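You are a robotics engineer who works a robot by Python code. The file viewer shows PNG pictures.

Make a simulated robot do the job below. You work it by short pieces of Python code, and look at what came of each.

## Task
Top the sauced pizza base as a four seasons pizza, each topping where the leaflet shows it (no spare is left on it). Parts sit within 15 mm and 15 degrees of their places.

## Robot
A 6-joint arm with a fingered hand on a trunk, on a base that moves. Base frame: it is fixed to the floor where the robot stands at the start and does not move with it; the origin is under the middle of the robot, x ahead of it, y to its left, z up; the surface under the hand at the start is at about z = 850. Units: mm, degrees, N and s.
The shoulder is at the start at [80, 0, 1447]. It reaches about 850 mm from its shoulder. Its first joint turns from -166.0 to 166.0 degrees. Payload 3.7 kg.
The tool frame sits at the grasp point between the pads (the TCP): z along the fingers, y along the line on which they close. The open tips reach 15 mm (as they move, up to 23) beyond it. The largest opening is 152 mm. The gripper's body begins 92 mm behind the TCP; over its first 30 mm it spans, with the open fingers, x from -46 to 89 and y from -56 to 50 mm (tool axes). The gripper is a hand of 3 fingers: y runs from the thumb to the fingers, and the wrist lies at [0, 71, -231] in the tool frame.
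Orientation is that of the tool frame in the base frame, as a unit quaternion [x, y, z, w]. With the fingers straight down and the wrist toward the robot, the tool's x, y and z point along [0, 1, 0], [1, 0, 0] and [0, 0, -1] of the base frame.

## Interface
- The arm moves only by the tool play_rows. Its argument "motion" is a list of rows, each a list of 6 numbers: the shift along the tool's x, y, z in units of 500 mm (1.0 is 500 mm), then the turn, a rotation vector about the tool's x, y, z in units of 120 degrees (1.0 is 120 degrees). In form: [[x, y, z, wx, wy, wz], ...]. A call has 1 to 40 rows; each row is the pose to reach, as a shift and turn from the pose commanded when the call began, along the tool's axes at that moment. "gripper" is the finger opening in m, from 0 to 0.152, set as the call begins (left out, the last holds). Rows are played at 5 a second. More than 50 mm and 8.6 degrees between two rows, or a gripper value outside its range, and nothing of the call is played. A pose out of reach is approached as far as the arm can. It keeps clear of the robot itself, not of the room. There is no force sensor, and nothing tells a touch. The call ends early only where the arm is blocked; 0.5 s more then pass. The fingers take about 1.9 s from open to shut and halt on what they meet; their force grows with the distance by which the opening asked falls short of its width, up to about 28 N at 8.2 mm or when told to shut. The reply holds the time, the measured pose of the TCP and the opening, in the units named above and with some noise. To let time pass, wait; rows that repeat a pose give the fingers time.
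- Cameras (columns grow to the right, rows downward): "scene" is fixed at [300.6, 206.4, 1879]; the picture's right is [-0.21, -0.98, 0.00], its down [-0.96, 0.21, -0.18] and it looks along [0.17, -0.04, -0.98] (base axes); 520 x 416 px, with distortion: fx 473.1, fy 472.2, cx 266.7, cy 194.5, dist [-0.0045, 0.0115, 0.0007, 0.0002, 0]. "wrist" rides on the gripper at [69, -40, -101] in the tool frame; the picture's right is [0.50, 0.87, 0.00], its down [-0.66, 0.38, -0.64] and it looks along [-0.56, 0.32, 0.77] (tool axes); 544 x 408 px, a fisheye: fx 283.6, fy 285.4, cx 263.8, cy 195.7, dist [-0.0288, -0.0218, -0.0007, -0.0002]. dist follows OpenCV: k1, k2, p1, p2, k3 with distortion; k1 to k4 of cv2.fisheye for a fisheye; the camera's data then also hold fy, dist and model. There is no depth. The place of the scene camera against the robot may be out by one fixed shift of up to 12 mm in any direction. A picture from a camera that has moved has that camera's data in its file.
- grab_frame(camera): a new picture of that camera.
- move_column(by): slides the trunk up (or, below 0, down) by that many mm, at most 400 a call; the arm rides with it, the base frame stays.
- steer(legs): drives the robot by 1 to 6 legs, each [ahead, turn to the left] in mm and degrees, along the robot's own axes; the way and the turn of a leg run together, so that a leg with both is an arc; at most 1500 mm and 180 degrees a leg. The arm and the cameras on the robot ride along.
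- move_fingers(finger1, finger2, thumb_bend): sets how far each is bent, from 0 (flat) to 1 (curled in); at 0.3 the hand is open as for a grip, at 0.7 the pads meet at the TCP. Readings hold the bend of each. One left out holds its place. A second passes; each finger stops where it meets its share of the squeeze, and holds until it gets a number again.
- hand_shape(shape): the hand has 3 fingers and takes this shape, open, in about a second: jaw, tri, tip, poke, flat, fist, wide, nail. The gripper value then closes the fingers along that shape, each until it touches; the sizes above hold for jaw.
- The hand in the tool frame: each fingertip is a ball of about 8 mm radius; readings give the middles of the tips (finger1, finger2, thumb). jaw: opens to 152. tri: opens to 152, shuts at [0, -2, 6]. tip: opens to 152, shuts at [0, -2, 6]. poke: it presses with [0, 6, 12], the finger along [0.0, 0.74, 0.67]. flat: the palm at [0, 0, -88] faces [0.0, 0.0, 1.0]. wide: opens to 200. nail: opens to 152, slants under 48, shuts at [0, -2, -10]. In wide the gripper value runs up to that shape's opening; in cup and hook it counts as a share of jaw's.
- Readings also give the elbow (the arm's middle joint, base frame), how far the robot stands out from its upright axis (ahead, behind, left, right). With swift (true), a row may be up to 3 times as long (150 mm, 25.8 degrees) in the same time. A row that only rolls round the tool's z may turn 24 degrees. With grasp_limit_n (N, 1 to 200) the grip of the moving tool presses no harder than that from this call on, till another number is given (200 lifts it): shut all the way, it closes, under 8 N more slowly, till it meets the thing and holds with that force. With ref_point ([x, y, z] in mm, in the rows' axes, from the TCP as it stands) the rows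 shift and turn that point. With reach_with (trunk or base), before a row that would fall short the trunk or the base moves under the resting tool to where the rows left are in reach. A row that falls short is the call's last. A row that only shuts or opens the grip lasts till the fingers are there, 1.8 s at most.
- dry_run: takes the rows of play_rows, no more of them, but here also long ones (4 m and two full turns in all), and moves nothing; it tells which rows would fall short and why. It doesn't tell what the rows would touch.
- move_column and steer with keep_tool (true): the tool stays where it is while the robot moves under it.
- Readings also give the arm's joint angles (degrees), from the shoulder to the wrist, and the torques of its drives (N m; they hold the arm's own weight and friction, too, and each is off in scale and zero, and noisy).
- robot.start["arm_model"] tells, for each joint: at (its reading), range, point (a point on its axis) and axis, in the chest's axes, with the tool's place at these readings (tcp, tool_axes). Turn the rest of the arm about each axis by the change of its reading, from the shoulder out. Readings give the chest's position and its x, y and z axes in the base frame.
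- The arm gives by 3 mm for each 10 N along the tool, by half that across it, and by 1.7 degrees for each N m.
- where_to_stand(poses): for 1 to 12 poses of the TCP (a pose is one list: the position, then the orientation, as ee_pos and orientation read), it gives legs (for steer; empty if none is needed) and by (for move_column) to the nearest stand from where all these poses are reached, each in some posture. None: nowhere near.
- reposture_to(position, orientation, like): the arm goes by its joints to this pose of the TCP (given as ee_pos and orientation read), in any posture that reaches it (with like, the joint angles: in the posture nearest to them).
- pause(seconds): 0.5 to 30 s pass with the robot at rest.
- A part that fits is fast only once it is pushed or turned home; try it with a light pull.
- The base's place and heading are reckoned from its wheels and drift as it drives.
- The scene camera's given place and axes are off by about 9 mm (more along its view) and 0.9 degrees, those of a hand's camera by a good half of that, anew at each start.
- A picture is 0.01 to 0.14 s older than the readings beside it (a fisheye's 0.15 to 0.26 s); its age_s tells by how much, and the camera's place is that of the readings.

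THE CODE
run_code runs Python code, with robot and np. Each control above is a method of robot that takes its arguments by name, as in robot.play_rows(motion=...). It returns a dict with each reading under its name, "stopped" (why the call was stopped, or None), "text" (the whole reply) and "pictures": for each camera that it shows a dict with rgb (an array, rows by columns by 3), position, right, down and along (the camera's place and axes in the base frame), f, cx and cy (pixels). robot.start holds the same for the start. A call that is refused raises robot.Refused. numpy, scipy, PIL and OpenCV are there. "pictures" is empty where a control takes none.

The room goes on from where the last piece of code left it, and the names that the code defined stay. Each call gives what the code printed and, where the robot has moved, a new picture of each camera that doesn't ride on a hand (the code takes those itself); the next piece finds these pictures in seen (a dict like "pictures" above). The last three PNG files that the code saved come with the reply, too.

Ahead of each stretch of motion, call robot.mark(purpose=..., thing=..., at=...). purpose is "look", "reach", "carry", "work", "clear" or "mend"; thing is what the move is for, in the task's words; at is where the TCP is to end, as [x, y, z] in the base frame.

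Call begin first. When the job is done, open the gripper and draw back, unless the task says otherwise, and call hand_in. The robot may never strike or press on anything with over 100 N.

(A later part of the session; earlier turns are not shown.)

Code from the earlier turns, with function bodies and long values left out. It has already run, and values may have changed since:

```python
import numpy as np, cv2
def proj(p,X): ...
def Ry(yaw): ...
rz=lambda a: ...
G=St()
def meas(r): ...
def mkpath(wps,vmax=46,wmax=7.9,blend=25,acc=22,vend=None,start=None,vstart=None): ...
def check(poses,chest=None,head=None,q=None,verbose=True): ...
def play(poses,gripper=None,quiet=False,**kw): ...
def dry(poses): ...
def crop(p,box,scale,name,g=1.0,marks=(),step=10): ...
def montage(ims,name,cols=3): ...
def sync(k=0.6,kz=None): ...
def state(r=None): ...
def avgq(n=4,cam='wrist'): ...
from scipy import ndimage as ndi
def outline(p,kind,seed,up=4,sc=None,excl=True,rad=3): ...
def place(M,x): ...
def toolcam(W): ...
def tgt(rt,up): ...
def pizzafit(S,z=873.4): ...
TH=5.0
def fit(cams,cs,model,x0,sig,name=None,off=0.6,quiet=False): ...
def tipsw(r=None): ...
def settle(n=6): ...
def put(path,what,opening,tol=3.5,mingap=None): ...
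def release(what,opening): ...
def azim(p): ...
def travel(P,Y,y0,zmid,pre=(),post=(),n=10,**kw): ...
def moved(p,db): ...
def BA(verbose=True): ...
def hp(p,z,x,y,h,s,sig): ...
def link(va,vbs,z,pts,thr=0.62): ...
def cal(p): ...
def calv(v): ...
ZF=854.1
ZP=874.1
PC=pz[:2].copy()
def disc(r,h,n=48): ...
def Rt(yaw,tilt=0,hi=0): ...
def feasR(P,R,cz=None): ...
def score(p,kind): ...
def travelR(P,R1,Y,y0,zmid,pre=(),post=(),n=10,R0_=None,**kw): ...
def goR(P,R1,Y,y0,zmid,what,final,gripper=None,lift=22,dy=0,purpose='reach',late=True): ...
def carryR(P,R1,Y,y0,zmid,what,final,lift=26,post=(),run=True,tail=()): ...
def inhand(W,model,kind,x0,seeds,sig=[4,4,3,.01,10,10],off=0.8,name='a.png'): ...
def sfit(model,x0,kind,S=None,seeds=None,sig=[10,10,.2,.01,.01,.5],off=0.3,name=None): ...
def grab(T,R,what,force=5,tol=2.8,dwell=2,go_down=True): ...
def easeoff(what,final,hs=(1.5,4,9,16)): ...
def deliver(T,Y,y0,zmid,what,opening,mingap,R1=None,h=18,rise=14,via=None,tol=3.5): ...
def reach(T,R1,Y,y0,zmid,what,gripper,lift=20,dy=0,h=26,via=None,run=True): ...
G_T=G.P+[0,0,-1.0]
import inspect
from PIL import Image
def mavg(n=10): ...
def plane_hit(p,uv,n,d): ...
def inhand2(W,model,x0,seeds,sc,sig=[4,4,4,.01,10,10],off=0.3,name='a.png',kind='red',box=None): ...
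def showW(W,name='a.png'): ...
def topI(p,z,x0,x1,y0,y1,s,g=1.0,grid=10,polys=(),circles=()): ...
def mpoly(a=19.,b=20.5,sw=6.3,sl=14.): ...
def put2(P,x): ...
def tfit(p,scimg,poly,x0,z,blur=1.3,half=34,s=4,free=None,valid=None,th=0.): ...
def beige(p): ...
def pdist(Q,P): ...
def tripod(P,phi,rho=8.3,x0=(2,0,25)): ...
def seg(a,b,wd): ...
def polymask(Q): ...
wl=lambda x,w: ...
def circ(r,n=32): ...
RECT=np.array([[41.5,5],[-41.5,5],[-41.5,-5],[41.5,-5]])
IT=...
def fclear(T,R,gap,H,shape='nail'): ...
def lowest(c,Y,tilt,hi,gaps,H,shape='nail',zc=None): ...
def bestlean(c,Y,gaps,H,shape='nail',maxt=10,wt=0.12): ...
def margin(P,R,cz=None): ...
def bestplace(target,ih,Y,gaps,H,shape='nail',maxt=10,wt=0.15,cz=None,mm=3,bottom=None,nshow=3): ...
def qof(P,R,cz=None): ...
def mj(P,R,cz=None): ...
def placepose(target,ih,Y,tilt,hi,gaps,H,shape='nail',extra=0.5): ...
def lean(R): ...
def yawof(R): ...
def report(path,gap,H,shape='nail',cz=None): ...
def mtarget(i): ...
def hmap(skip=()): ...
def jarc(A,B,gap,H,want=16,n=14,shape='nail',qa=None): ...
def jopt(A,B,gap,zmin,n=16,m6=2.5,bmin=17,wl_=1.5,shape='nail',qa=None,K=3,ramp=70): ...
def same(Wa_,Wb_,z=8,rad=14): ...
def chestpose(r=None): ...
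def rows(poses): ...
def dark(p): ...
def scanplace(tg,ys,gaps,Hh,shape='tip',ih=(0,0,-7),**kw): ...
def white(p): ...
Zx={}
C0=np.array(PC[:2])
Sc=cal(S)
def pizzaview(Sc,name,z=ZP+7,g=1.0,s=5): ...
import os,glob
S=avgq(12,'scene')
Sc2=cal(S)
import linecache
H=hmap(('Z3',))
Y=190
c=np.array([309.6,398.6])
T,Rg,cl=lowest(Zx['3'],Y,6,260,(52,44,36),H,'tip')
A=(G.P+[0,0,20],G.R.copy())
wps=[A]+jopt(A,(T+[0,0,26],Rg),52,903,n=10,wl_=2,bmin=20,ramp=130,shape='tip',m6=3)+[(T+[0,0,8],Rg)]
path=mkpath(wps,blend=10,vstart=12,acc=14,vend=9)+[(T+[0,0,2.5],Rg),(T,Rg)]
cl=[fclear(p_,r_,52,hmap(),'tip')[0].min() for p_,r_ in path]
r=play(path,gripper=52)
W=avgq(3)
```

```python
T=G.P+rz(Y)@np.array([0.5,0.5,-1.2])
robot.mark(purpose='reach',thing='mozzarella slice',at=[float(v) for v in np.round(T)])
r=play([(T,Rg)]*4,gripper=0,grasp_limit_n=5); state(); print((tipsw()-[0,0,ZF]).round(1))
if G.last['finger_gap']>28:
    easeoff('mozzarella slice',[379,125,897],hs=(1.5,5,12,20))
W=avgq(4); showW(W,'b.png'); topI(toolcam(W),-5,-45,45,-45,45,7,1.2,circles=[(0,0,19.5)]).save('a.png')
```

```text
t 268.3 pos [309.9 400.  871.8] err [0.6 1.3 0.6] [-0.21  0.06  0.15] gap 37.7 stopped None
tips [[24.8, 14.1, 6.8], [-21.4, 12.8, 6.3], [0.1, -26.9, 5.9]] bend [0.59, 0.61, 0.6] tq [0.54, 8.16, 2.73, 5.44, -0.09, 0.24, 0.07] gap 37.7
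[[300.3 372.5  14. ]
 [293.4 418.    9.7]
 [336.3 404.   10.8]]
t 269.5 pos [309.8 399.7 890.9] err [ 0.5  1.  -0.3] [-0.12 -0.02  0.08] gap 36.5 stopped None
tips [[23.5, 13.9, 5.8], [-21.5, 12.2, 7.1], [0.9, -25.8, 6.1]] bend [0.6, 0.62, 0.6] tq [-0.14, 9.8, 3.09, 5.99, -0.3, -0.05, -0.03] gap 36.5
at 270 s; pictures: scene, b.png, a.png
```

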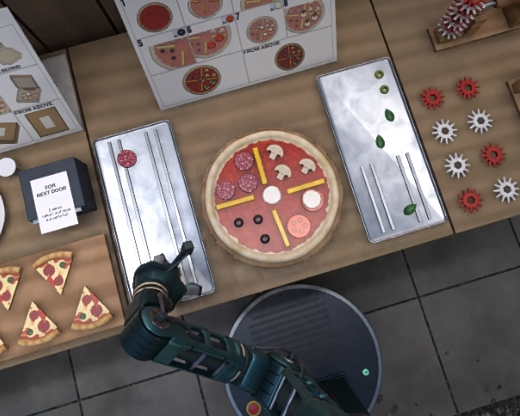

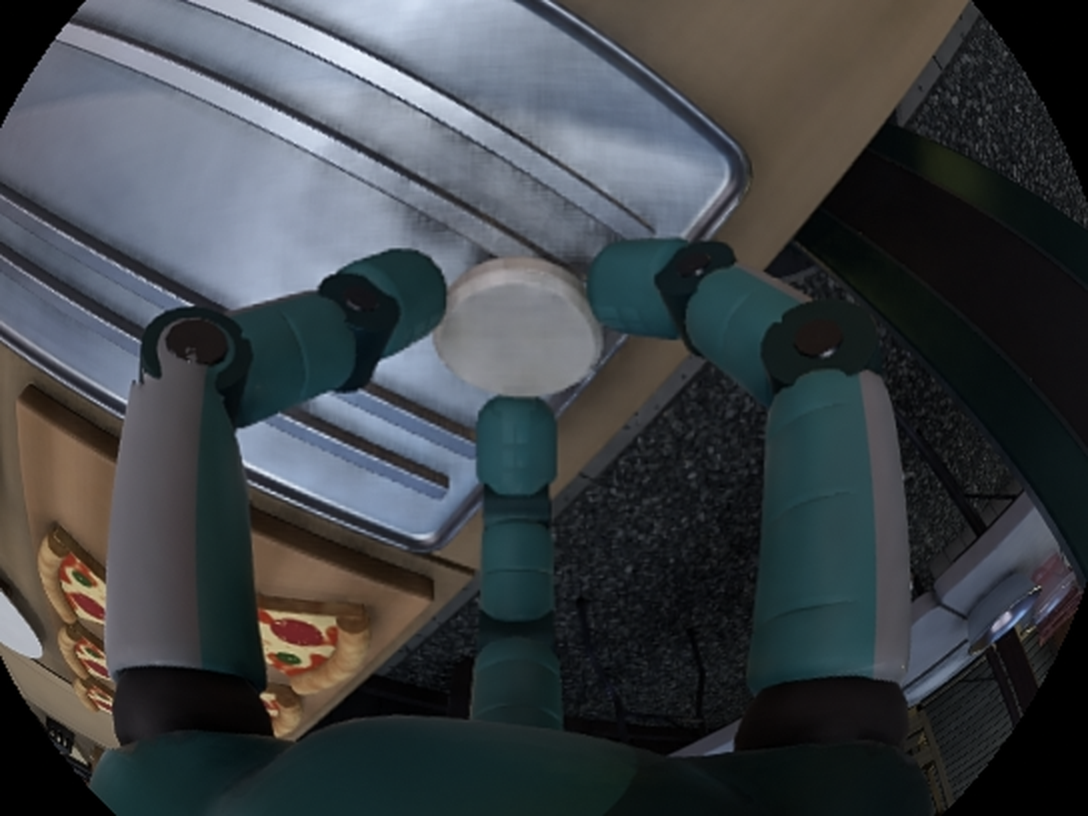

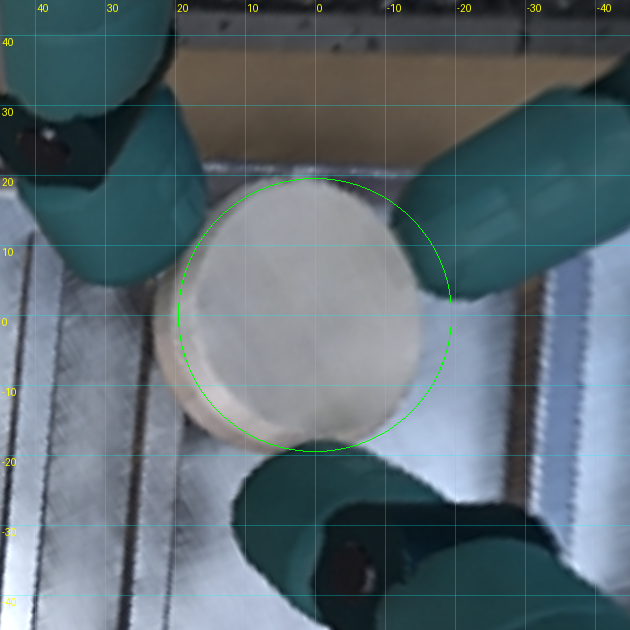

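```python
del IT['Z3']; H=hmap(); sync(0.6,0.4); Wh=W; ih=(0.7,0.7,-10); tg=np.array([378.8,124.6])
Y2=124; T,R2=placepose(tg,ih,Y2,2,50,(36,46),H,'tip',extra=1.8); print(feasR(T,R2))
A=(G.P+[0,0,14],G.R.copy())
via=[A]+jopt(A,(T+[0,0,20],R2),36,903,n=12,wl_=3,ramp=130,bmin=20,shape='tip',m6=3)
path=mkpath(via+[(T+[0,0,7],R2)],blend=12,vstart=12,acc=16,vend=9)+[(T+[0,0,2],R2),(T,R2)]
assert check(path); cl=[fclear(p_,r_,36,H,'tip')[0].min() for p_,r_ in path]; print(np.round(cl)); assert min(cl[:-3])>10
assert 'every row' in dry(path)['text']
ok=put(path,'mozzarella slice',None,mingap=28)
if ok and G.last['finger_gap']>31:
    release('mozzarella slice',46)
W=avgq(6); showW(W,'b.png')
topI(cal(W),ZP+14,330,430,75,175,7,1.2,circles=[(*tg,19.5)]).save('a.png')
S=avgq(12,'scene'); Sc=cal(S)
montage([topI(Sc,ZF+3,x-35,x+35,y-35,y+35,8) for x,y in ((530,-94),(586,-129.5),(368,-122))],'c.png')
```

```text
T [379.5 124.1 897.5] cl [1.8 3.4 2.7]
 13(J6)
n 14 q end [   3.    3.    0.  126.  -32. -102. -136.] min [ -47.    2.    0.  121.  -33. -106. -152.] max [   3.    8.    0.  133.  -29. -100. -136.]
[31. 38. 49. 56. 34. 36. 23. 28. 24. 23. 18.  9.  4.  2.]
every row is in reach
fingertips at the last pose, as now bent (base frame): [[352.0, 122.0, 891.0], [391.0, 145.0, 892.0], [395.0, 102.0, 891.0]]
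n 14 q end [   3.    3.    0.  126.  -32. -102. -136.] min [ -47.    2.    0.  121.  -33. -106. -152.] max [   3.    8.    0.  133.  -29. -100. -136.]
t 272.6 pos [380.9 121.4 896.4] err [ 1.4 -2.7 -1.1] [-0.01 -0.17  0.33] gap 37.2 stopped None
tips [[23.5, 13.9, 5.8], [-21.5, 12.2, 7.1], [0.9, -25.8, 6.1]] bend [0.6, 0.62, 0.6] tq [-0.51, 8.21, 2.89, 5.65, -0.23, 0.03, 0.07] gap 37.2
t 273.8 pos [380.9 121.6 896.4] err [ 1.4 -2.5 -1.1] [ 0.16 -0.36  0.33] gap 46.3 stopped None
tips [[28.2, 16.5, 6.2], [-27.5, 15.2, 6.1], [0.5, -31.6, 6.0]]
at 274 s; pictures: scene, b.png, a.png, c.png
```

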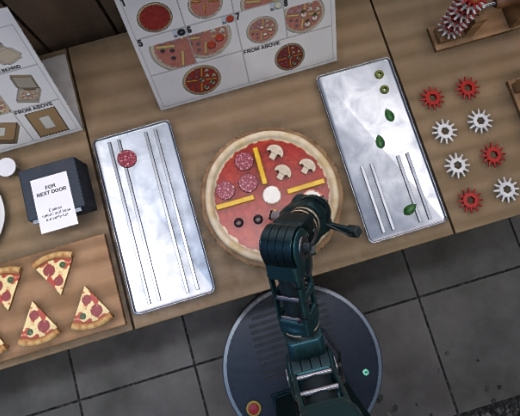

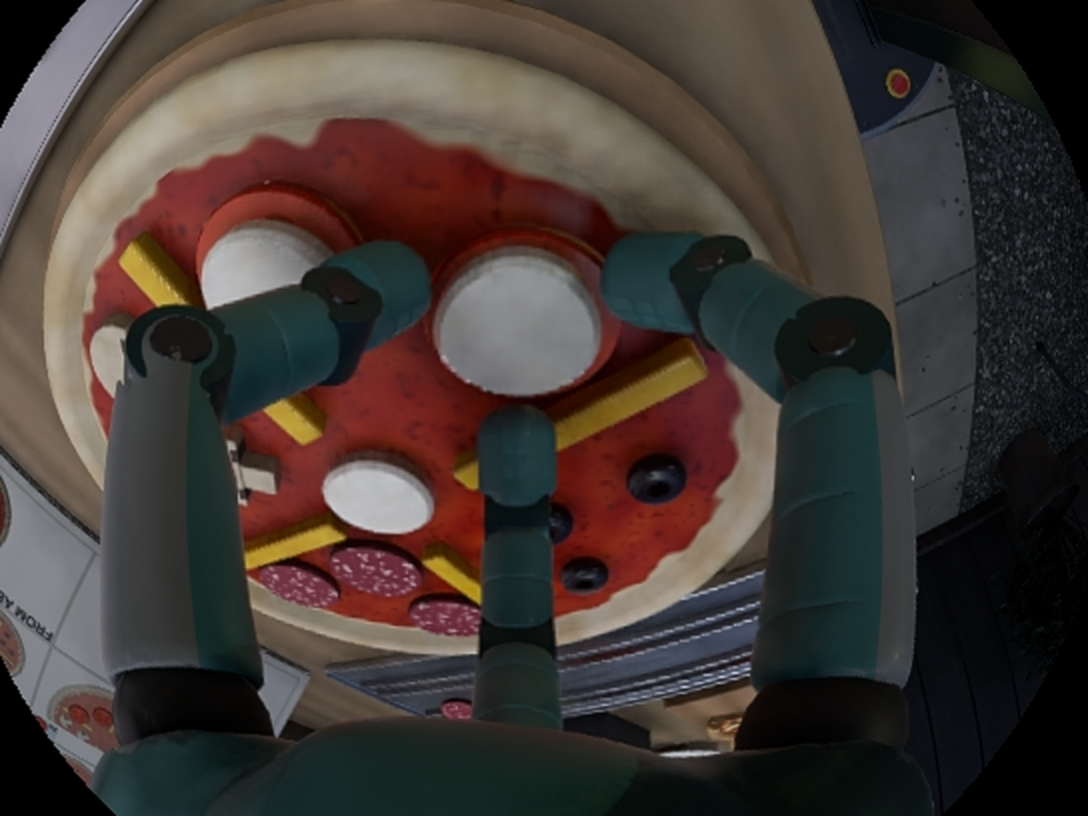

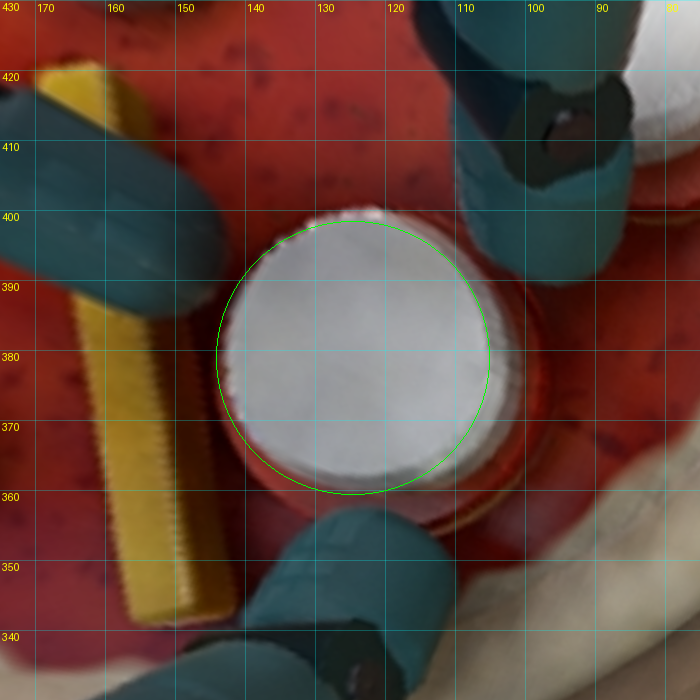

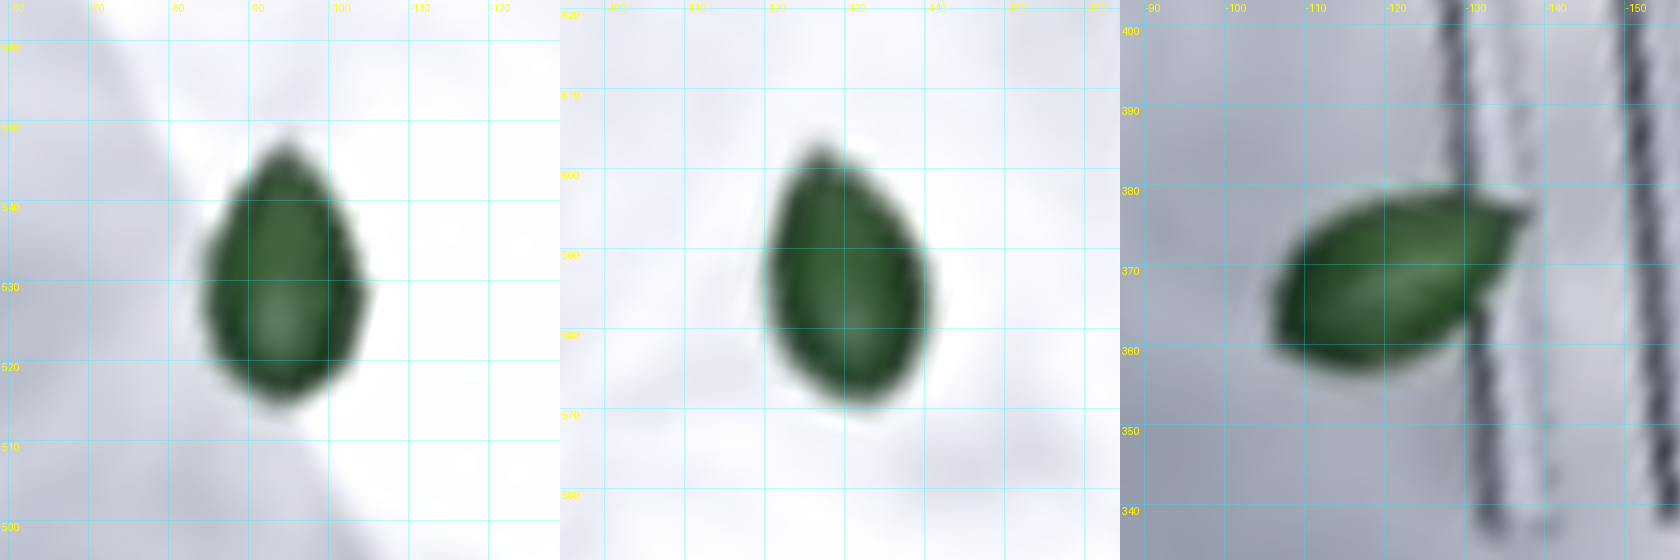

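View /tmp/l3.png

```text
The path /tmp/l3.png does not exist. Please provide a valid path.
```

```python
print(os.getcwd())
ims=[Image.open(n).convert('RGB') for n in ('l.png','l2.png','l3.png')]
for i,m in enumerate(ims):
    print(m.size); m.save('abc'[i]+'.png')
```

```text
/workdir/runs/start0
(1120, 1120)
(1505, 1260)
(1200, 960)
at 274 s; pictures: a.png, b.png, c.png
```

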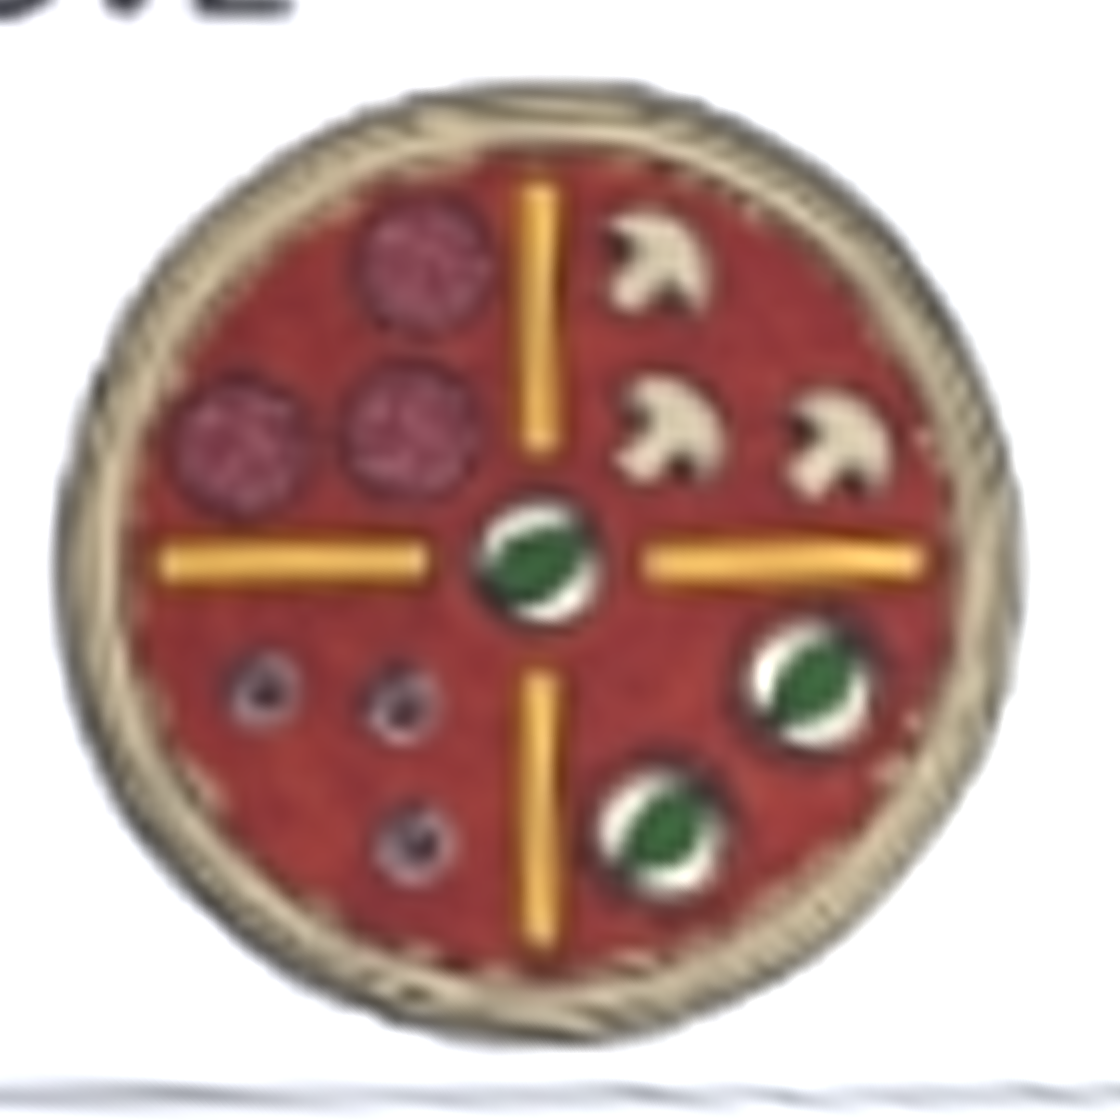

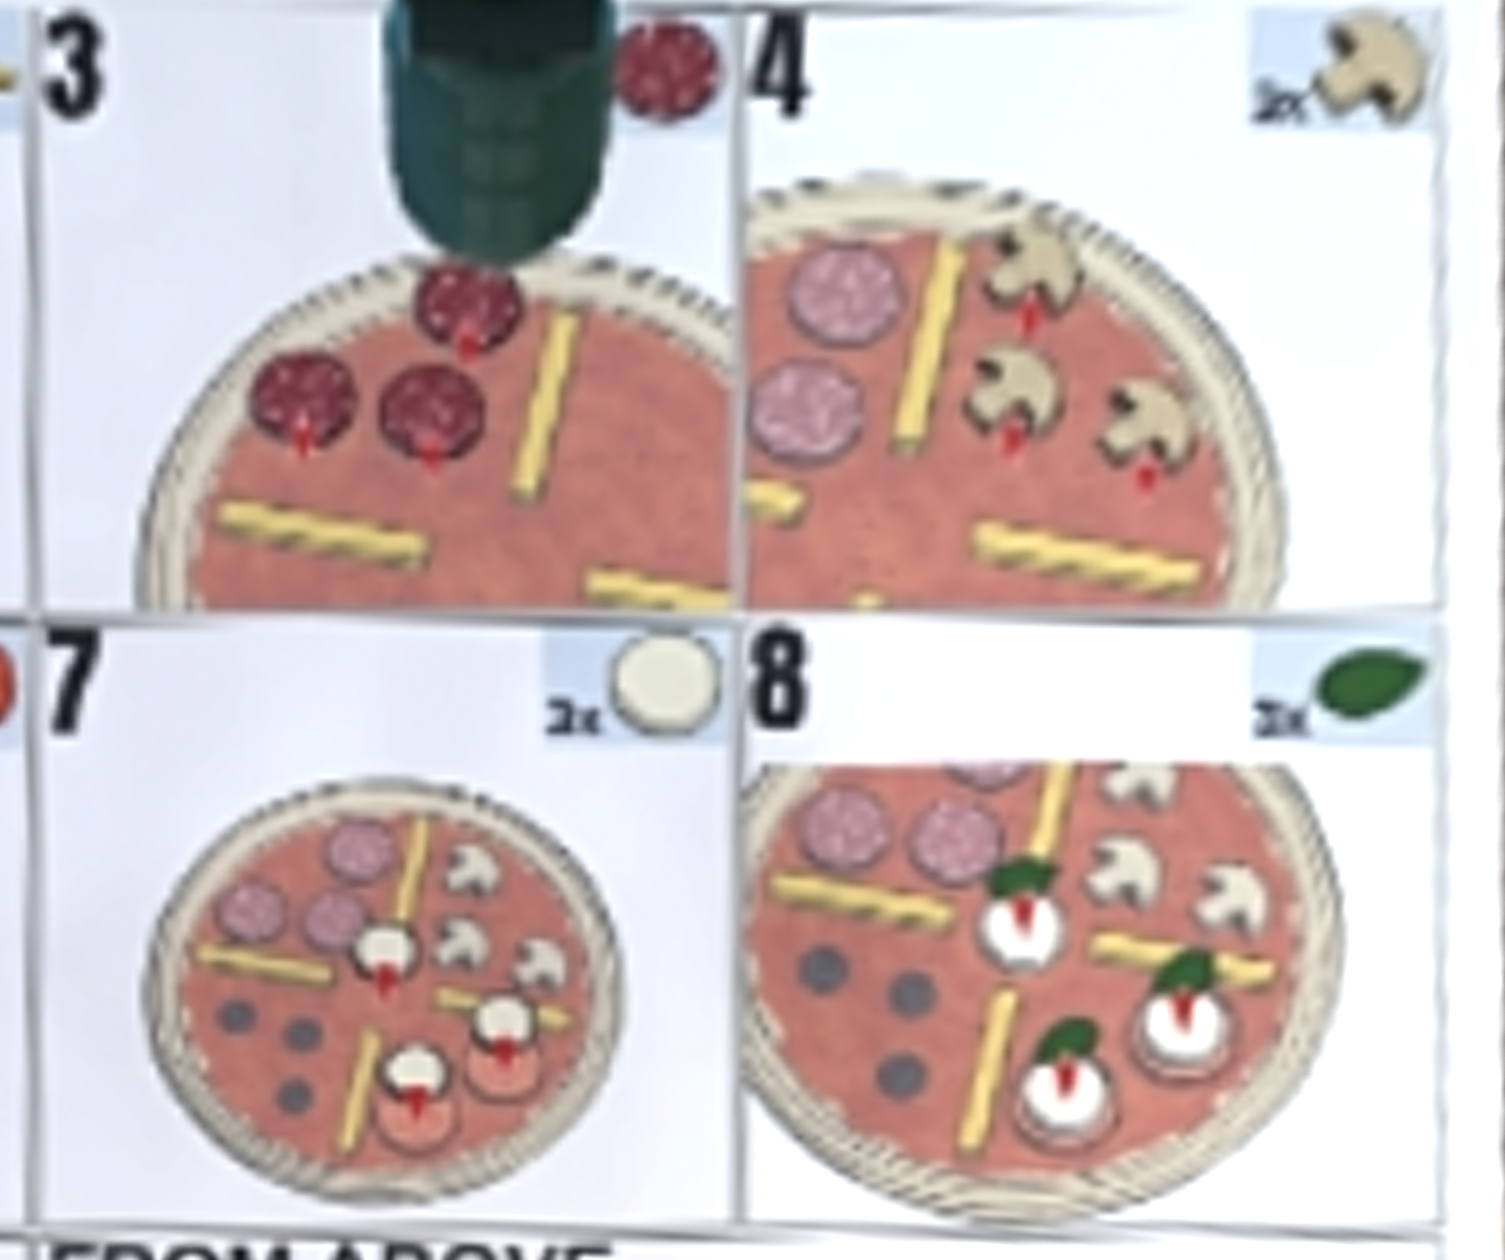

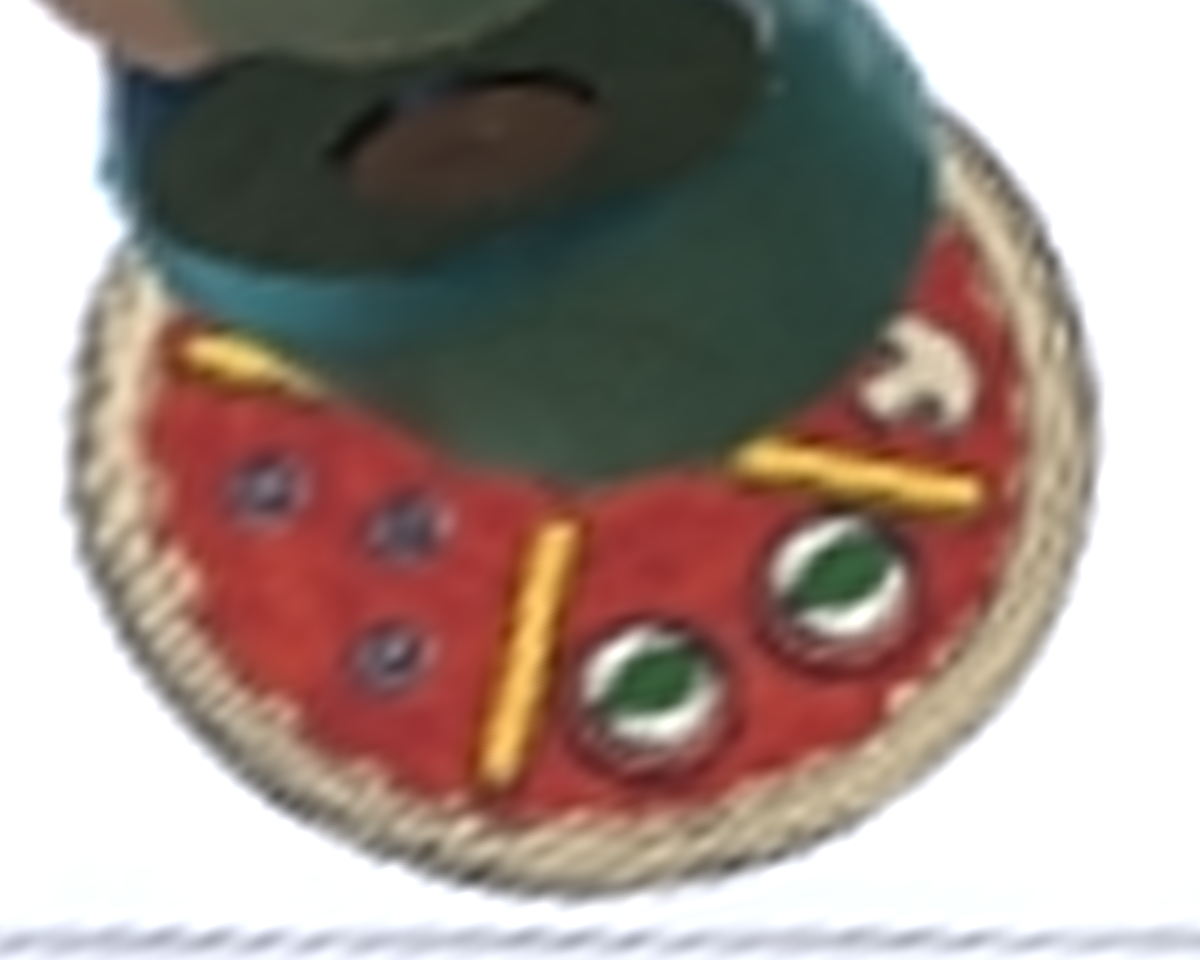

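```python
def lpoly(L=34.,w=10.2,p=0.8,q=0.75):
    s=0.5-0.5*np.cos(np.linspace(0,np.pi,24)); h=w*np.clip(np.sin(np.pi*s**p),0,1)**q
    return np.r_[np.c_[(s-0.5)*L,h],np.c_[(s-0.5)*L,-h][-2:0:-1]]
def grn(p): a=p['rgb'].astype(np.float32); return -np.clip((a[...,0]+a[...,2])/2,70,165)
Lx={}
for k,x0,z in (('A',(531,-94.2,-2),2),('B',(586.6,-129.8,9.5),2),('C',(368.2,-122,-63),6)):
    x,q=tfit(Sc,grn(S) if k!='C' else np.clip(score(S,'green'),-0.05,0.05),lpoly(),list(x0),ZF+z,half=28); print(k,x.round(1),round(q,3)); Lx[k]=x; IT['L'+k]=(lpoly(),tuple(x),ZF+(5 if k!='C' else 9))
LP=lpoly(); LPc=np.r_[LP,LP[:1]]
montage([topI(Sc,ZF+(2 if k!='C' else 6),x[0]-25,x[0]+25,x[1]-25,x[1]+25,10,polys=[put2(LPc,x)]) for k,x in Lx.items()],'a.png')
for phi in range(0,61,10):
    x,C,N,mu,c=tripod(LP,phi,rho=6,x0=(-1,0,18)); print(phi,x.round(1),'C',C.round(0).tolist(),'N',np.degrees(np.arctan2(N[:,1],N[:,0])).round().tolist(),'mu %.2f'%mu,round(c,3))
IT['z2']=(circ(19.5),(380,123.5,0),ZP+14)
H=hmap(('LC',))
for phi in (140,150,160,170,180):
    x,C,N,mu,_=tripod(LP,phi,rho=6,x0=(-1,0,18)); c=put2(x[None,:2],Lx['C'])[0]; Yp=Lx['C'][2]+phi
    tilt,hi,Tt,cl=bestlean(c,Yp,(32,2*x[2]-16),H,maxt=12,wt=0.02); Rr=Rt(Yp,tilt,hi)
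    print('LC',phi,round(Yp),'lean',tilt,hi,Tt.round(1),'tip h',(fclear(Tt,Rr,2*x[2]-16,H)[1][:,2]-ZF).round(1),'edge h',((C[:,0]+17)*0.23).round(1),feasR(Tt,Rr),'place',feasR(np.r_[C0,883],Ry(Yp+8)))
for Yv in (58,73,88,103,118): print('LA',Yv,mj(np.r_[Lx['A'][:2],852.4],Ry(Yv)),' t1',Yv+142-360,feasR(np.array([379,124.5,888.]),Ry(Yv+142)),' t0',feasR(np.array([428,85,888.]),Ry(Yv+142)))
for Yv in (-200,-195,-190,-180,-170,-155,-140):
    print('LB',Yv,[mj(np.r_[Lx['B'][:2],852.4],Ry(Yv),cz) for cz in (1331,1310,1290)],feasR(np.r_[Lx['B'][:2],852.4],Ry(Yv),1310),' t0',[mj(np.array([428,85,888.]),Ry(Yv+130.5),cz) for cz in (1440,1460,1476)])
```

```text
A [530.9 -94.8   0.7] 0.972
B [ 587.1 -130.3   12.7] 0.964
C [ 368.4 -121.2  -63. ] 0.975
0 [-5.3 -0.  17.7] C [[2.0, 10.0], [2.0, -10.0], [-17.0, 0.0]] N [-105.0, 105.0, 0.0] mu 0.02 0.0
10 [-4.7 -0.8 17.7] C [[0.0, 10.0], [5.0, -9.0], [-17.0, -2.0]] N [-99.0, 111.0, 21.0] mu 0.02 0.0
20 [-3.4 -1.4 17.8] C [[-1.0, 10.0], [8.0, -7.0], [-15.0, -4.0]] N [-98.0, 115.0, 38.0] mu 0.10 0.0
30 [-1.6 -1.8 17.9] C [[-2.0, 10.0], [11.0, -6.0], [-13.0, -6.0]] N [-91.0, 123.0, 49.0] mu 0.14 0.0
40 [ 0.7 -1.8 18.2] C [[-3.0, 10.0], [14.0, -3.0], [-10.0, -8.0]] N [-91.0, 129.0, 59.0] mu 0.18 0.0
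50 [ 3.1 -1.2 18.5] C [[-3.0, 10.0], [16.0, -1.0], [-7.0, -10.0]] N [-91.0, 144.0, 75.0] mu 0.26 0.0
60 [-1.  0. 18.] C [[-8.0, 9.0], [17.0, 0.0], [-8.0, -9.0]] N [-71.0, 156.0, 71.0] mu 0.22 18.355
LC 140 77 lean 12 260 [ 365.2 -120.9  855.4] tip h [ 9.3  9.6 15. ] edge h [0.4 3.6 5.7]  24(J6) place  -4(J6)
LC 150 87 lean 12 260 [ 365.7 -122.7  855.6] tip h [10.   9.3 15.2] edge h [0.9 3.5 6.4]  30(J6) place   1(J6)
LC 160 97 lean 10 280 [ 367.5 -124.3  855.2] tip h [ 9.4  9.7 14.3] edge h [1.6 3.3 7.1]  37(J6) place   6(J6)
LC 170 107 lean 8 280 [ 369.1 -126.   854.8] tip h [ 9.8  9.2 13.3] edge h [2.3 3.2 7.7]  28(J7) place  12(J6)
LC 180 117 lean 10 300 [ 368.9 -121.9  856. ] tip h [10.2 10.5 15. ] edge h [2.1 2.1 7.8]  18(J7) place  17(J6)
LA 58    far     t1 -160  19(J7)  t0  23(J7)
LA 73 J6  29 b29  t1 -145  17(J6)  t0  18(J6)
LA 88 J6  34 b40  t1 -130  10(J6)  t0  11(J6)
LA 103 J6  40 b47  t1 -115   2(J6)  t0   3(J6)
LA 118 J6  46 b53  t1 -100  -6(J6)  t0  -5(J6)
LB -200 ['J6  67 b25', 'J6  62 b31', 'J6  57 b36']   5(J7)  t0 ['J6  -3 b58', 'J6   1 b53', 'J6   4 b49']
LB -195 ['J6  67 b23', 'J6  61 b30', 'J6  57 b35']  12(J7)  t0 ['J6  -5 b57', 'J6  -1 b52', 'J6   3 b47']
LB -190 ['J6  66 b22', 'J6  60 b29', 'J6  56 b34']  19(J7)  t0 ['J6  -7 b55', 'J6  -3 b50', 'J6   1 b45']
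LB -180 ['J6  65 b16', 'J6  58 b25', 'J6  54 b31']  32(J7)  t0 ['J6 -10 b53', 'J6  -5 b47', 'J6  -1 b42']
LB -170 ['   far   ', 'J6  57 b17', 'J6  52 b25']  29(J4)  t0 ['J6 -12 b51', 'J6  -7 b45', 'J6  -3 b40']
LB -155 ['   far   ', '   far   ', '   far   ']   far    t0 ['J6 -14 b49', 'J6  -9 b43', 'J6  -5 b38']
LB -140 ['   far   ', '   far   ', '   far   ']   far    t0 ['J6 -15 b48', 'J6 -10 b43', 'J6  -5 b37']
at 274 s; pictures: a.png
```

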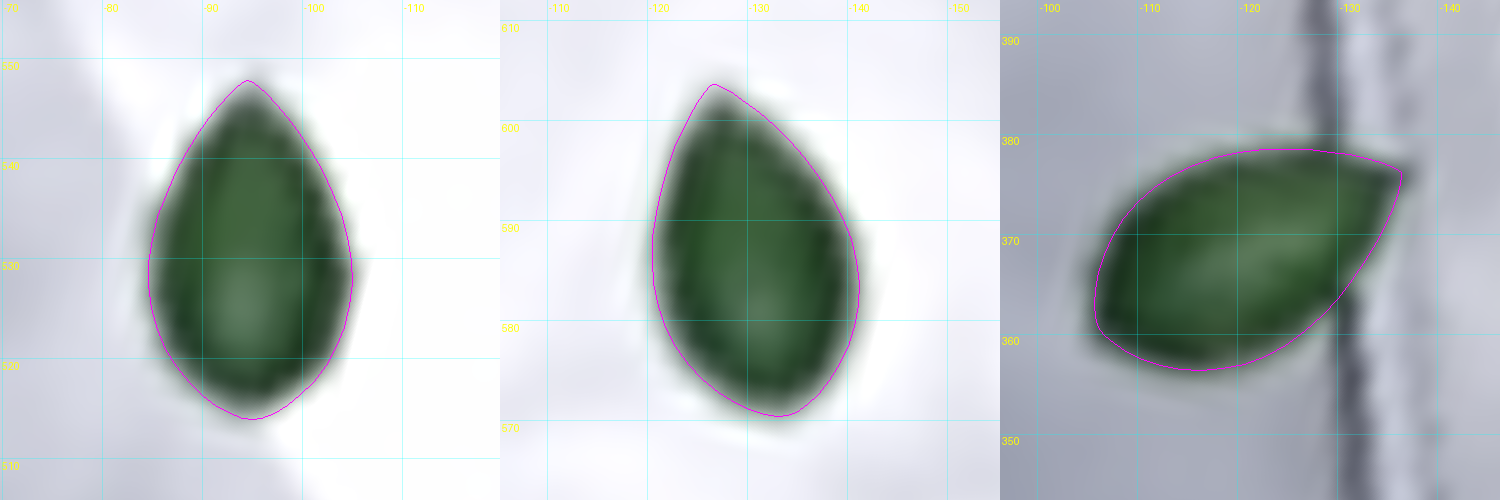

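```python
sync(0.7,0.6); phi=156; x,C,N,mu,_=tripod(LP,phi,rho=6,x0=(-1,0,18)); c=put2(x[None,:2],Lx['C'])[0]; Y=Lx['C'][2]+phi
T,Rg,cl=lowest(c,Y,10,272,(34,20),H); print(T.round(1),cl.round(1),Y); T0=T.copy(); T[:2]+=[-1,-1.2]
A=(G.P+[0,0,22],G.R.copy()); B=(np.r_[T[:2]+[1,6],900.],Rg)
path=mkpath([A,(np.array([374,20,921.]),Rt(110,4,272)),B],blend=14,vstart=10,acc=14,vend=12)
assert check(path); print(np.round([fclear(p_,r_,46,hmap(),'tip')[0].min() for p_,r_ in path]))
assert 'every row' in dry(path)['text']
robot.mark(purpose='reach',thing='basil leaf',at=[float(v) for v in np.round(T)])
r=play(path); assert not r['stopped']
G.last=robot.hand_shape(shape='nail'); state()
P0=G.P.copy(); Hv=T+[0,0,14]
path=[(P0+f*(Hv-P0),Rg) for f in (0.02,0.05,0.1,0.17,0.27,0.4,0.58,0.76,0.92,1)]
r=play(path,gripper=35); W=settle(6); state(); print(meas(G.last)[0]-G.P)
showW(W,'b.png'); topI(cal(W),ZF+5,325,410,-165,-80,10,1.4,polys=[put2(LPc,Lx['C'])],circles=[(t[0],t[1],8.5) for t in fclear(T0,Rg,35,H)[1]]).save('a.png')
```

```text
[ 366.7 -123.5  855.6] [0.9 0.8 0. ] 93.028828030825
n 9 q end [  35.   13.    0.  108.  -40.  -89. -134.] min [   4.    4.    0.  108.  -40. -105. -141.] max [  35.   13.    0.  128.  -32.  -89. -134.]
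[12. 17. 22. 19. 41. 32. 27. 30. 28.]
every row is in reach
fingertips at the last pose, as now bent (base frame): [[337.0, -104.0, 892.0], [392.0, -103.0, 892.0], [367.0, -149.0, 900.0]]
t 276.1 pos [ 366.3 -116.4  899.9] err [-0.4  2.3 -0.1] [ 0.02  0.06 -0.27] gap 46.4 stopped None
tips [[71.4, 41.8, 6.7], [-72.0, 42.2, 7.4], [-0.5, -83.3, 7.4]] bend [0.3, 0.31, 0.32] tq [-0.59, 11.09, 2.77, 5.65, -0.47, 0.12, -0.03] gap 143.1
t 281.8 pos [ 363.8 -124.   867.2] err [-1.9  0.7 -2.4] [ 0.02  0.06 -0.27] gap 35.0 stopped None
tips [[21.6, 12.5, -10.4], [-22.1, 13.5, -9.8], [-0.6, -26.3, -10.6]] bend [0.67, 0.66, 0.53] tq [0.01, 10.77, 3.02, 6.16, -0.49, 0.06, 0.06] gap 35.0
[-1.82041951  0.82484445 -2.25732045]
at 282 s; pictures: scene, b.png, a.png
```

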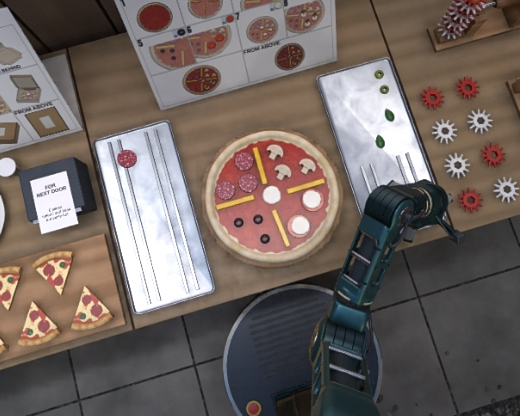

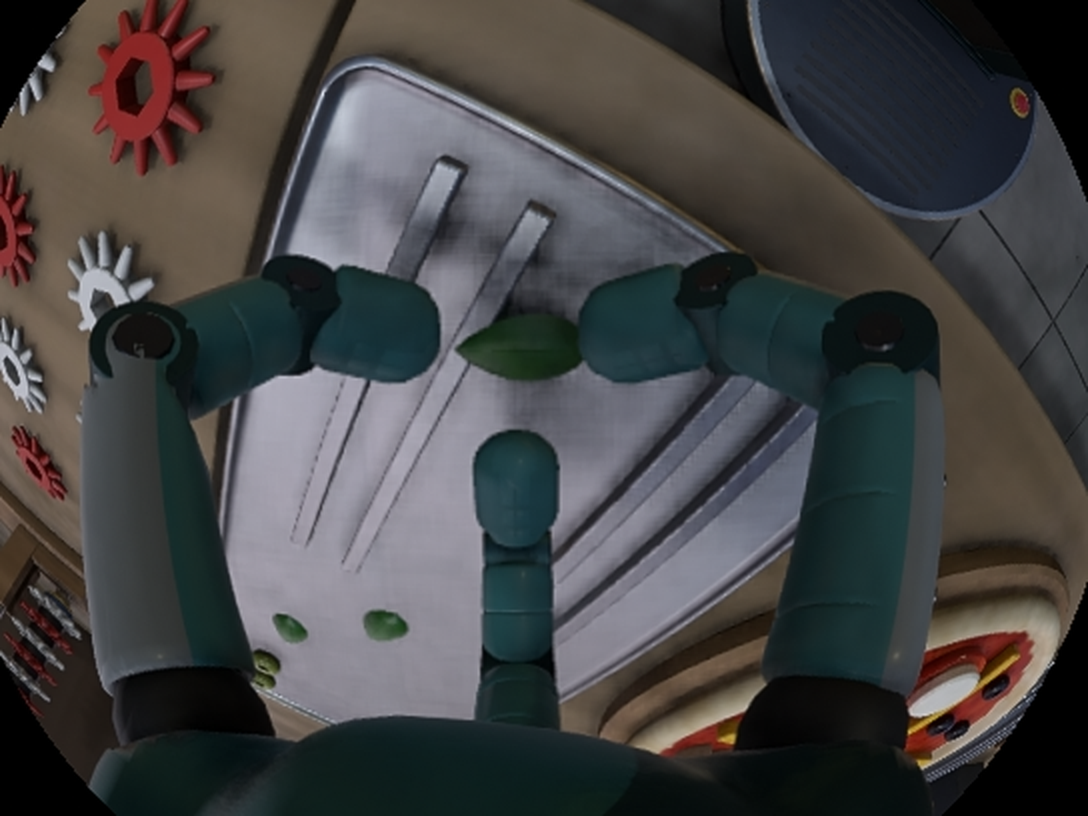

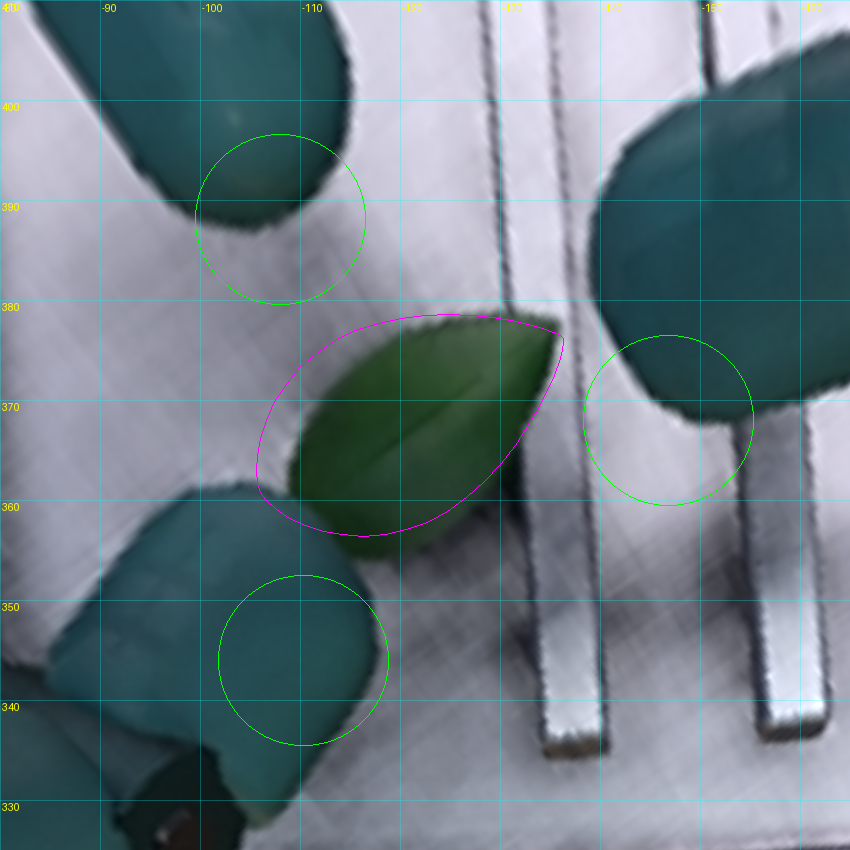

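```python
def leaf3(h=3.,s=1.):
    o=[np.c_[LP*s,np.zeros(len(LP))]]
    for f in (0.8,0.5,0.2): o.append(np.c_[(LP-[-2,0])*f*s+[-2,0],np.full(len(LP),h*(1-f*f))])
    return np.concatenate(o)
pw=cal(W)
def gsc(p): a=ndi.gaussian_filter(p['rgb'].astype(np.float32),(0.5,0.5,0)); return (a[...,1]-a[...,2])/(a.sum(-1)+12)-0.03
cw=outline(W,'green',proj(pw,np.array([[366,-123,ZF+6.]])),sc=gsc(W)); cs_=outline(S,'green',proj(Sc,np.array([[368,-121,ZF+6.]])),excl=False,sc=gsc(S)-0.01)
Sb=moved(Sc,np.array([-1,-1.3,0.]))
x=fit([Sb,pw],[cs_,cw],leaf3,[367.4,-122.5,ZF+4.5,-63,-13,0,3,1],[3,3,2,10,10,15,1.5,0.04],'a.png',off=0.2)
X=place(leaf3(*x[6:])[:len(LP)],x); print((X[::3]-[0,0,ZF]).round(1).tolist()); xLC=x
```

```text
fit [ 367.1 -122.   858.7  -61.6  -15.8   -2.8    3.     1. ] med res 0.17 n 153
[[359.6, -108.1, 0.1], [363.2, -107.7, 0.3], [368.3, -109.2, 1.2], [373.0, -112.9, 2.6], [375.9, -118.6, 4.4], [376.7, -125.1, 6.3], [376.2, -131.0, 7.8], [375.1, -134.8, 8.8], [374.2, -135.9, 9.0], [371.0, -135.1, 8.5], [366.1, -132.7, 7.4], [360.8, -128.9, 5.9], [356.9, -123.7, 4.1], [355.5, -117.8, 2.4], [356.5, -112.3, 1.0], [358.8, -108.7, 0.2]]
at 282 s; pictures: a.png
```

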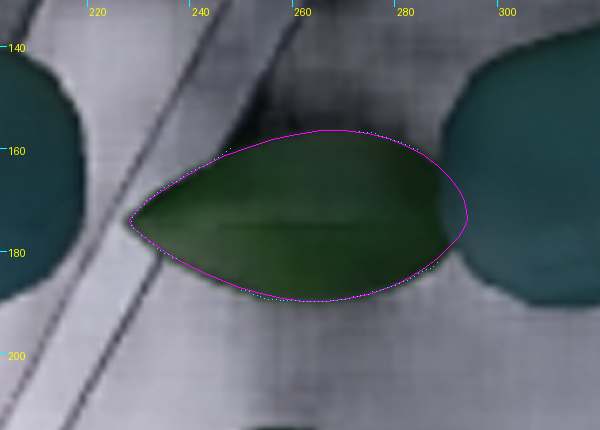

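```python
sync(0.9,0.85); T=T0+[-1.3,-0.8,-1.2]
robot.mark(purpose='reach',thing='basil leaf',at=[float(v) for v in np.round(T)])
r=play([(T+[0,0,7],Rg),(T+[0,0,2],Rg),(T,Rg)]); state(); print((tipsw()-[0,0,ZF]).round(1))
assert meas(r)[0][2]-T[2]<3.5
r=play([(T,Rg)]*3,gripper=0,grasp_limit_n=5); state(); print((tipsw()-[0,0,ZF]).round(1))
W=avgq(2); I1=crop(toolcam(W),(190,110,340,250),5,None,1.6,[],step=20)
if r['finger_gap']>7:
    easeoff('basil leaf',[PC[0],PC[1],883],hs=(3,9,16,23))
W=avgq(4); showW(W,'b.png'); montage([I1,crop(toolcam(W),(190,110,340,250),5,None,1.6,[],step=20)],'a.png',2)
```

```text
t 283.4 pos [ 366.4 -123.4  856.9] err [1.  0.9 2.5] [ 0.02  0.06 -0.27] gap 35.0 stopped None
tips [[21.6, 12.5, -10.4], [-22.1, 13.5, -9.8], [-0.6, -26.3, -10.6]] bend [0.67, 0.66, 0.53] tq [0.04, 10.99, 3.39, 6.06, -0.41, 0.09, 0.0] gap 35.0
[[ 344.2 -110.3   11. ]
 [ 387.8 -107.4   10. ]
 [ 368.2 -147.4   17.8]]
t 285.3 pos [ 366.6 -123.5  857.4] err [1.2 0.8 3. ] [ 0.02  0.06 -0.27] gap 13.0 stopped None
tips [[8.9, 5.1, -13.9], [-9.5, 5.6, -11.9], [-0.2, -15.3, -9.8]] bend [0.75, 0.74, 0.58] tq [0.05, 9.97, 2.48, 5.84, -0.41, -0.13, -0.04] gap 13.0
[[ 357.4 -116.5   16.1]
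 [ 375.8 -115.5   14. ]
 [ 367.5 -136.8   15.6]]
t 286.6 pos [ 366.5 -123.4  879.6] err [1.1 0.9 2.2] [ 0.13 -0.01  0.19] gap 0.1 stopped None
tips [[6.7, 4.0, -8.9], [-6.5, 4.5, -8.5], [-0.1, -10.0, -8.6]] bend [0.75, 0.75, 0.89] tq [0.2, 11.37, 3.0, 6.01, -0.4, 0.05, -0.06] gap 0.1
at 287 s; pictures: scene, b.png, a.png
```

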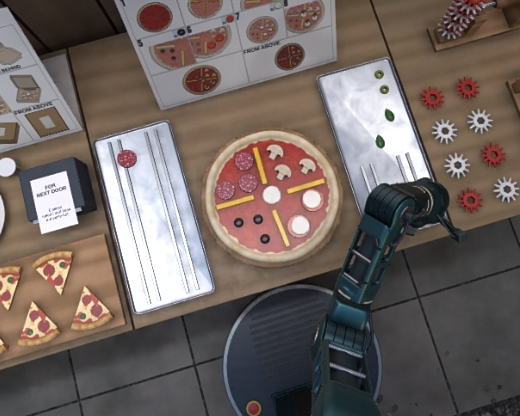

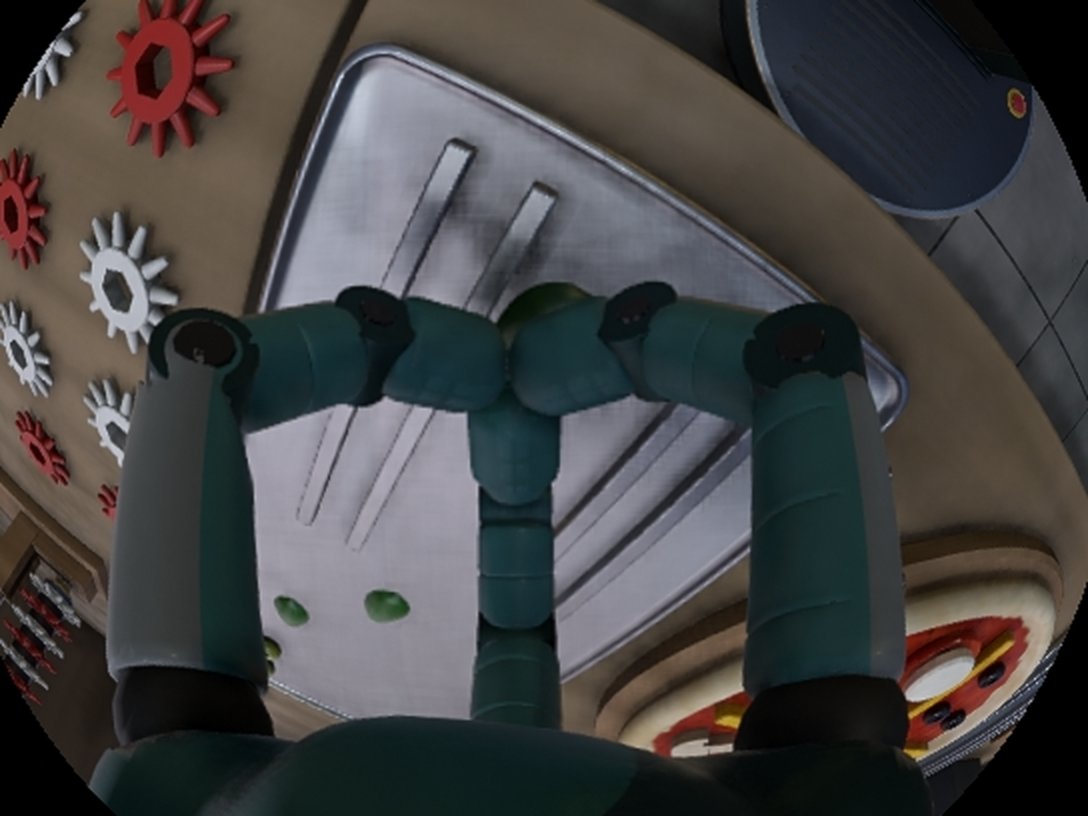

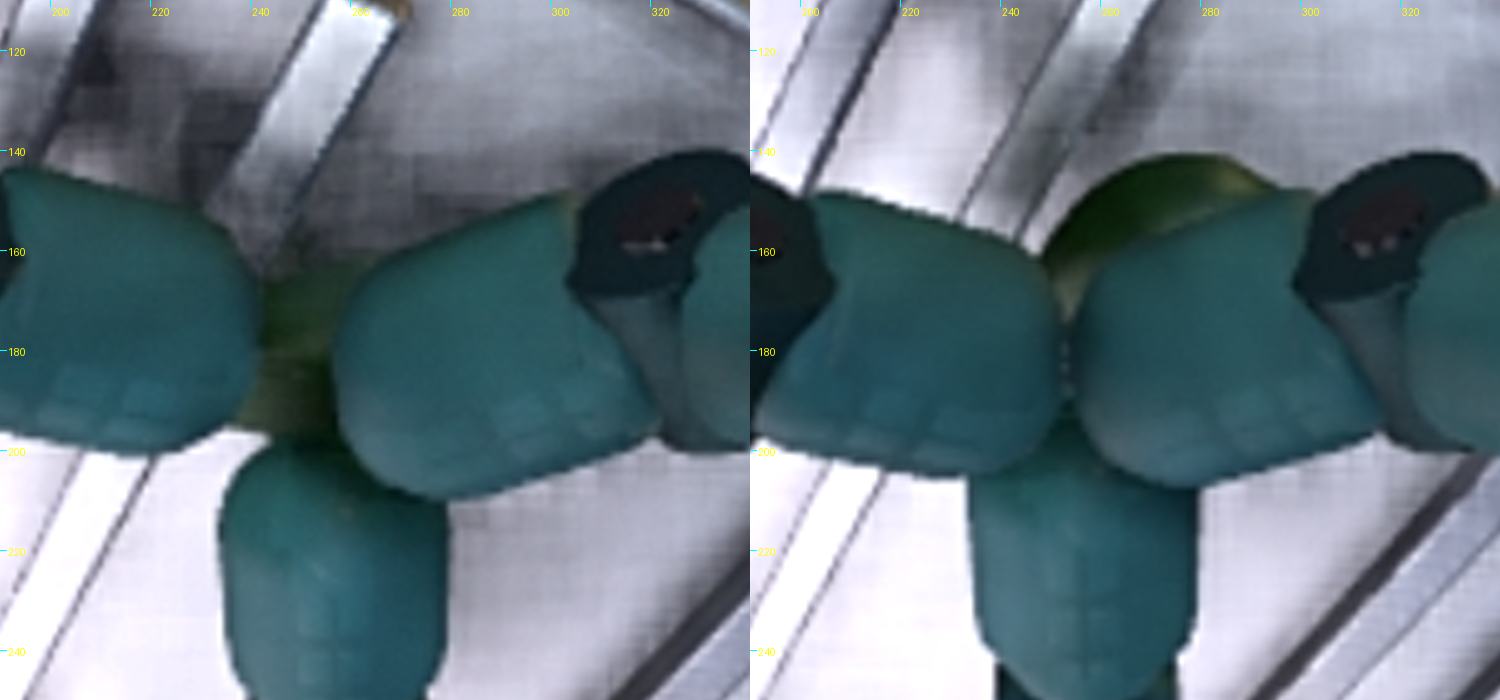

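```python
robot.mark(purpose='mend',thing='basil leaf',at=[float(v) for v in np.round(T)])
r=play([(G.P+[0,0,-3],Rg),(G.P+[0,0,-7],Rg),(G.P+[0,0,-9],Rg)],gripper=38); W=settle(6); state(); print(meas(G.last)[0]-G.P)
showW(W,'b.png'); topI(cal(W),ZF+3,325,410,-160,-75,10,1.4,polys=[put2(LPc,Lx['C'])]).save('a.png')
```

```text
t 287.7 pos [ 366.5 -123.5  870. ] err [1.1 0.8 1.6] [ 0.13 -0.01  0.19] gap 36.4 stopped None
tips [[23.1, 13.9, -10.3], [-24.3, 14.3, -9.3], [-0.2, -27.6, -8.8]] bend [0.65, 0.65, 0.52] tq [-0.35, 11.46, 2.77, 6.01, -0.42, 0.08, 0.05] gap 36.7
[0.87958049 0.72484445 1.64267955]
at 288 s; pictures: scene, b.png, a.png
```

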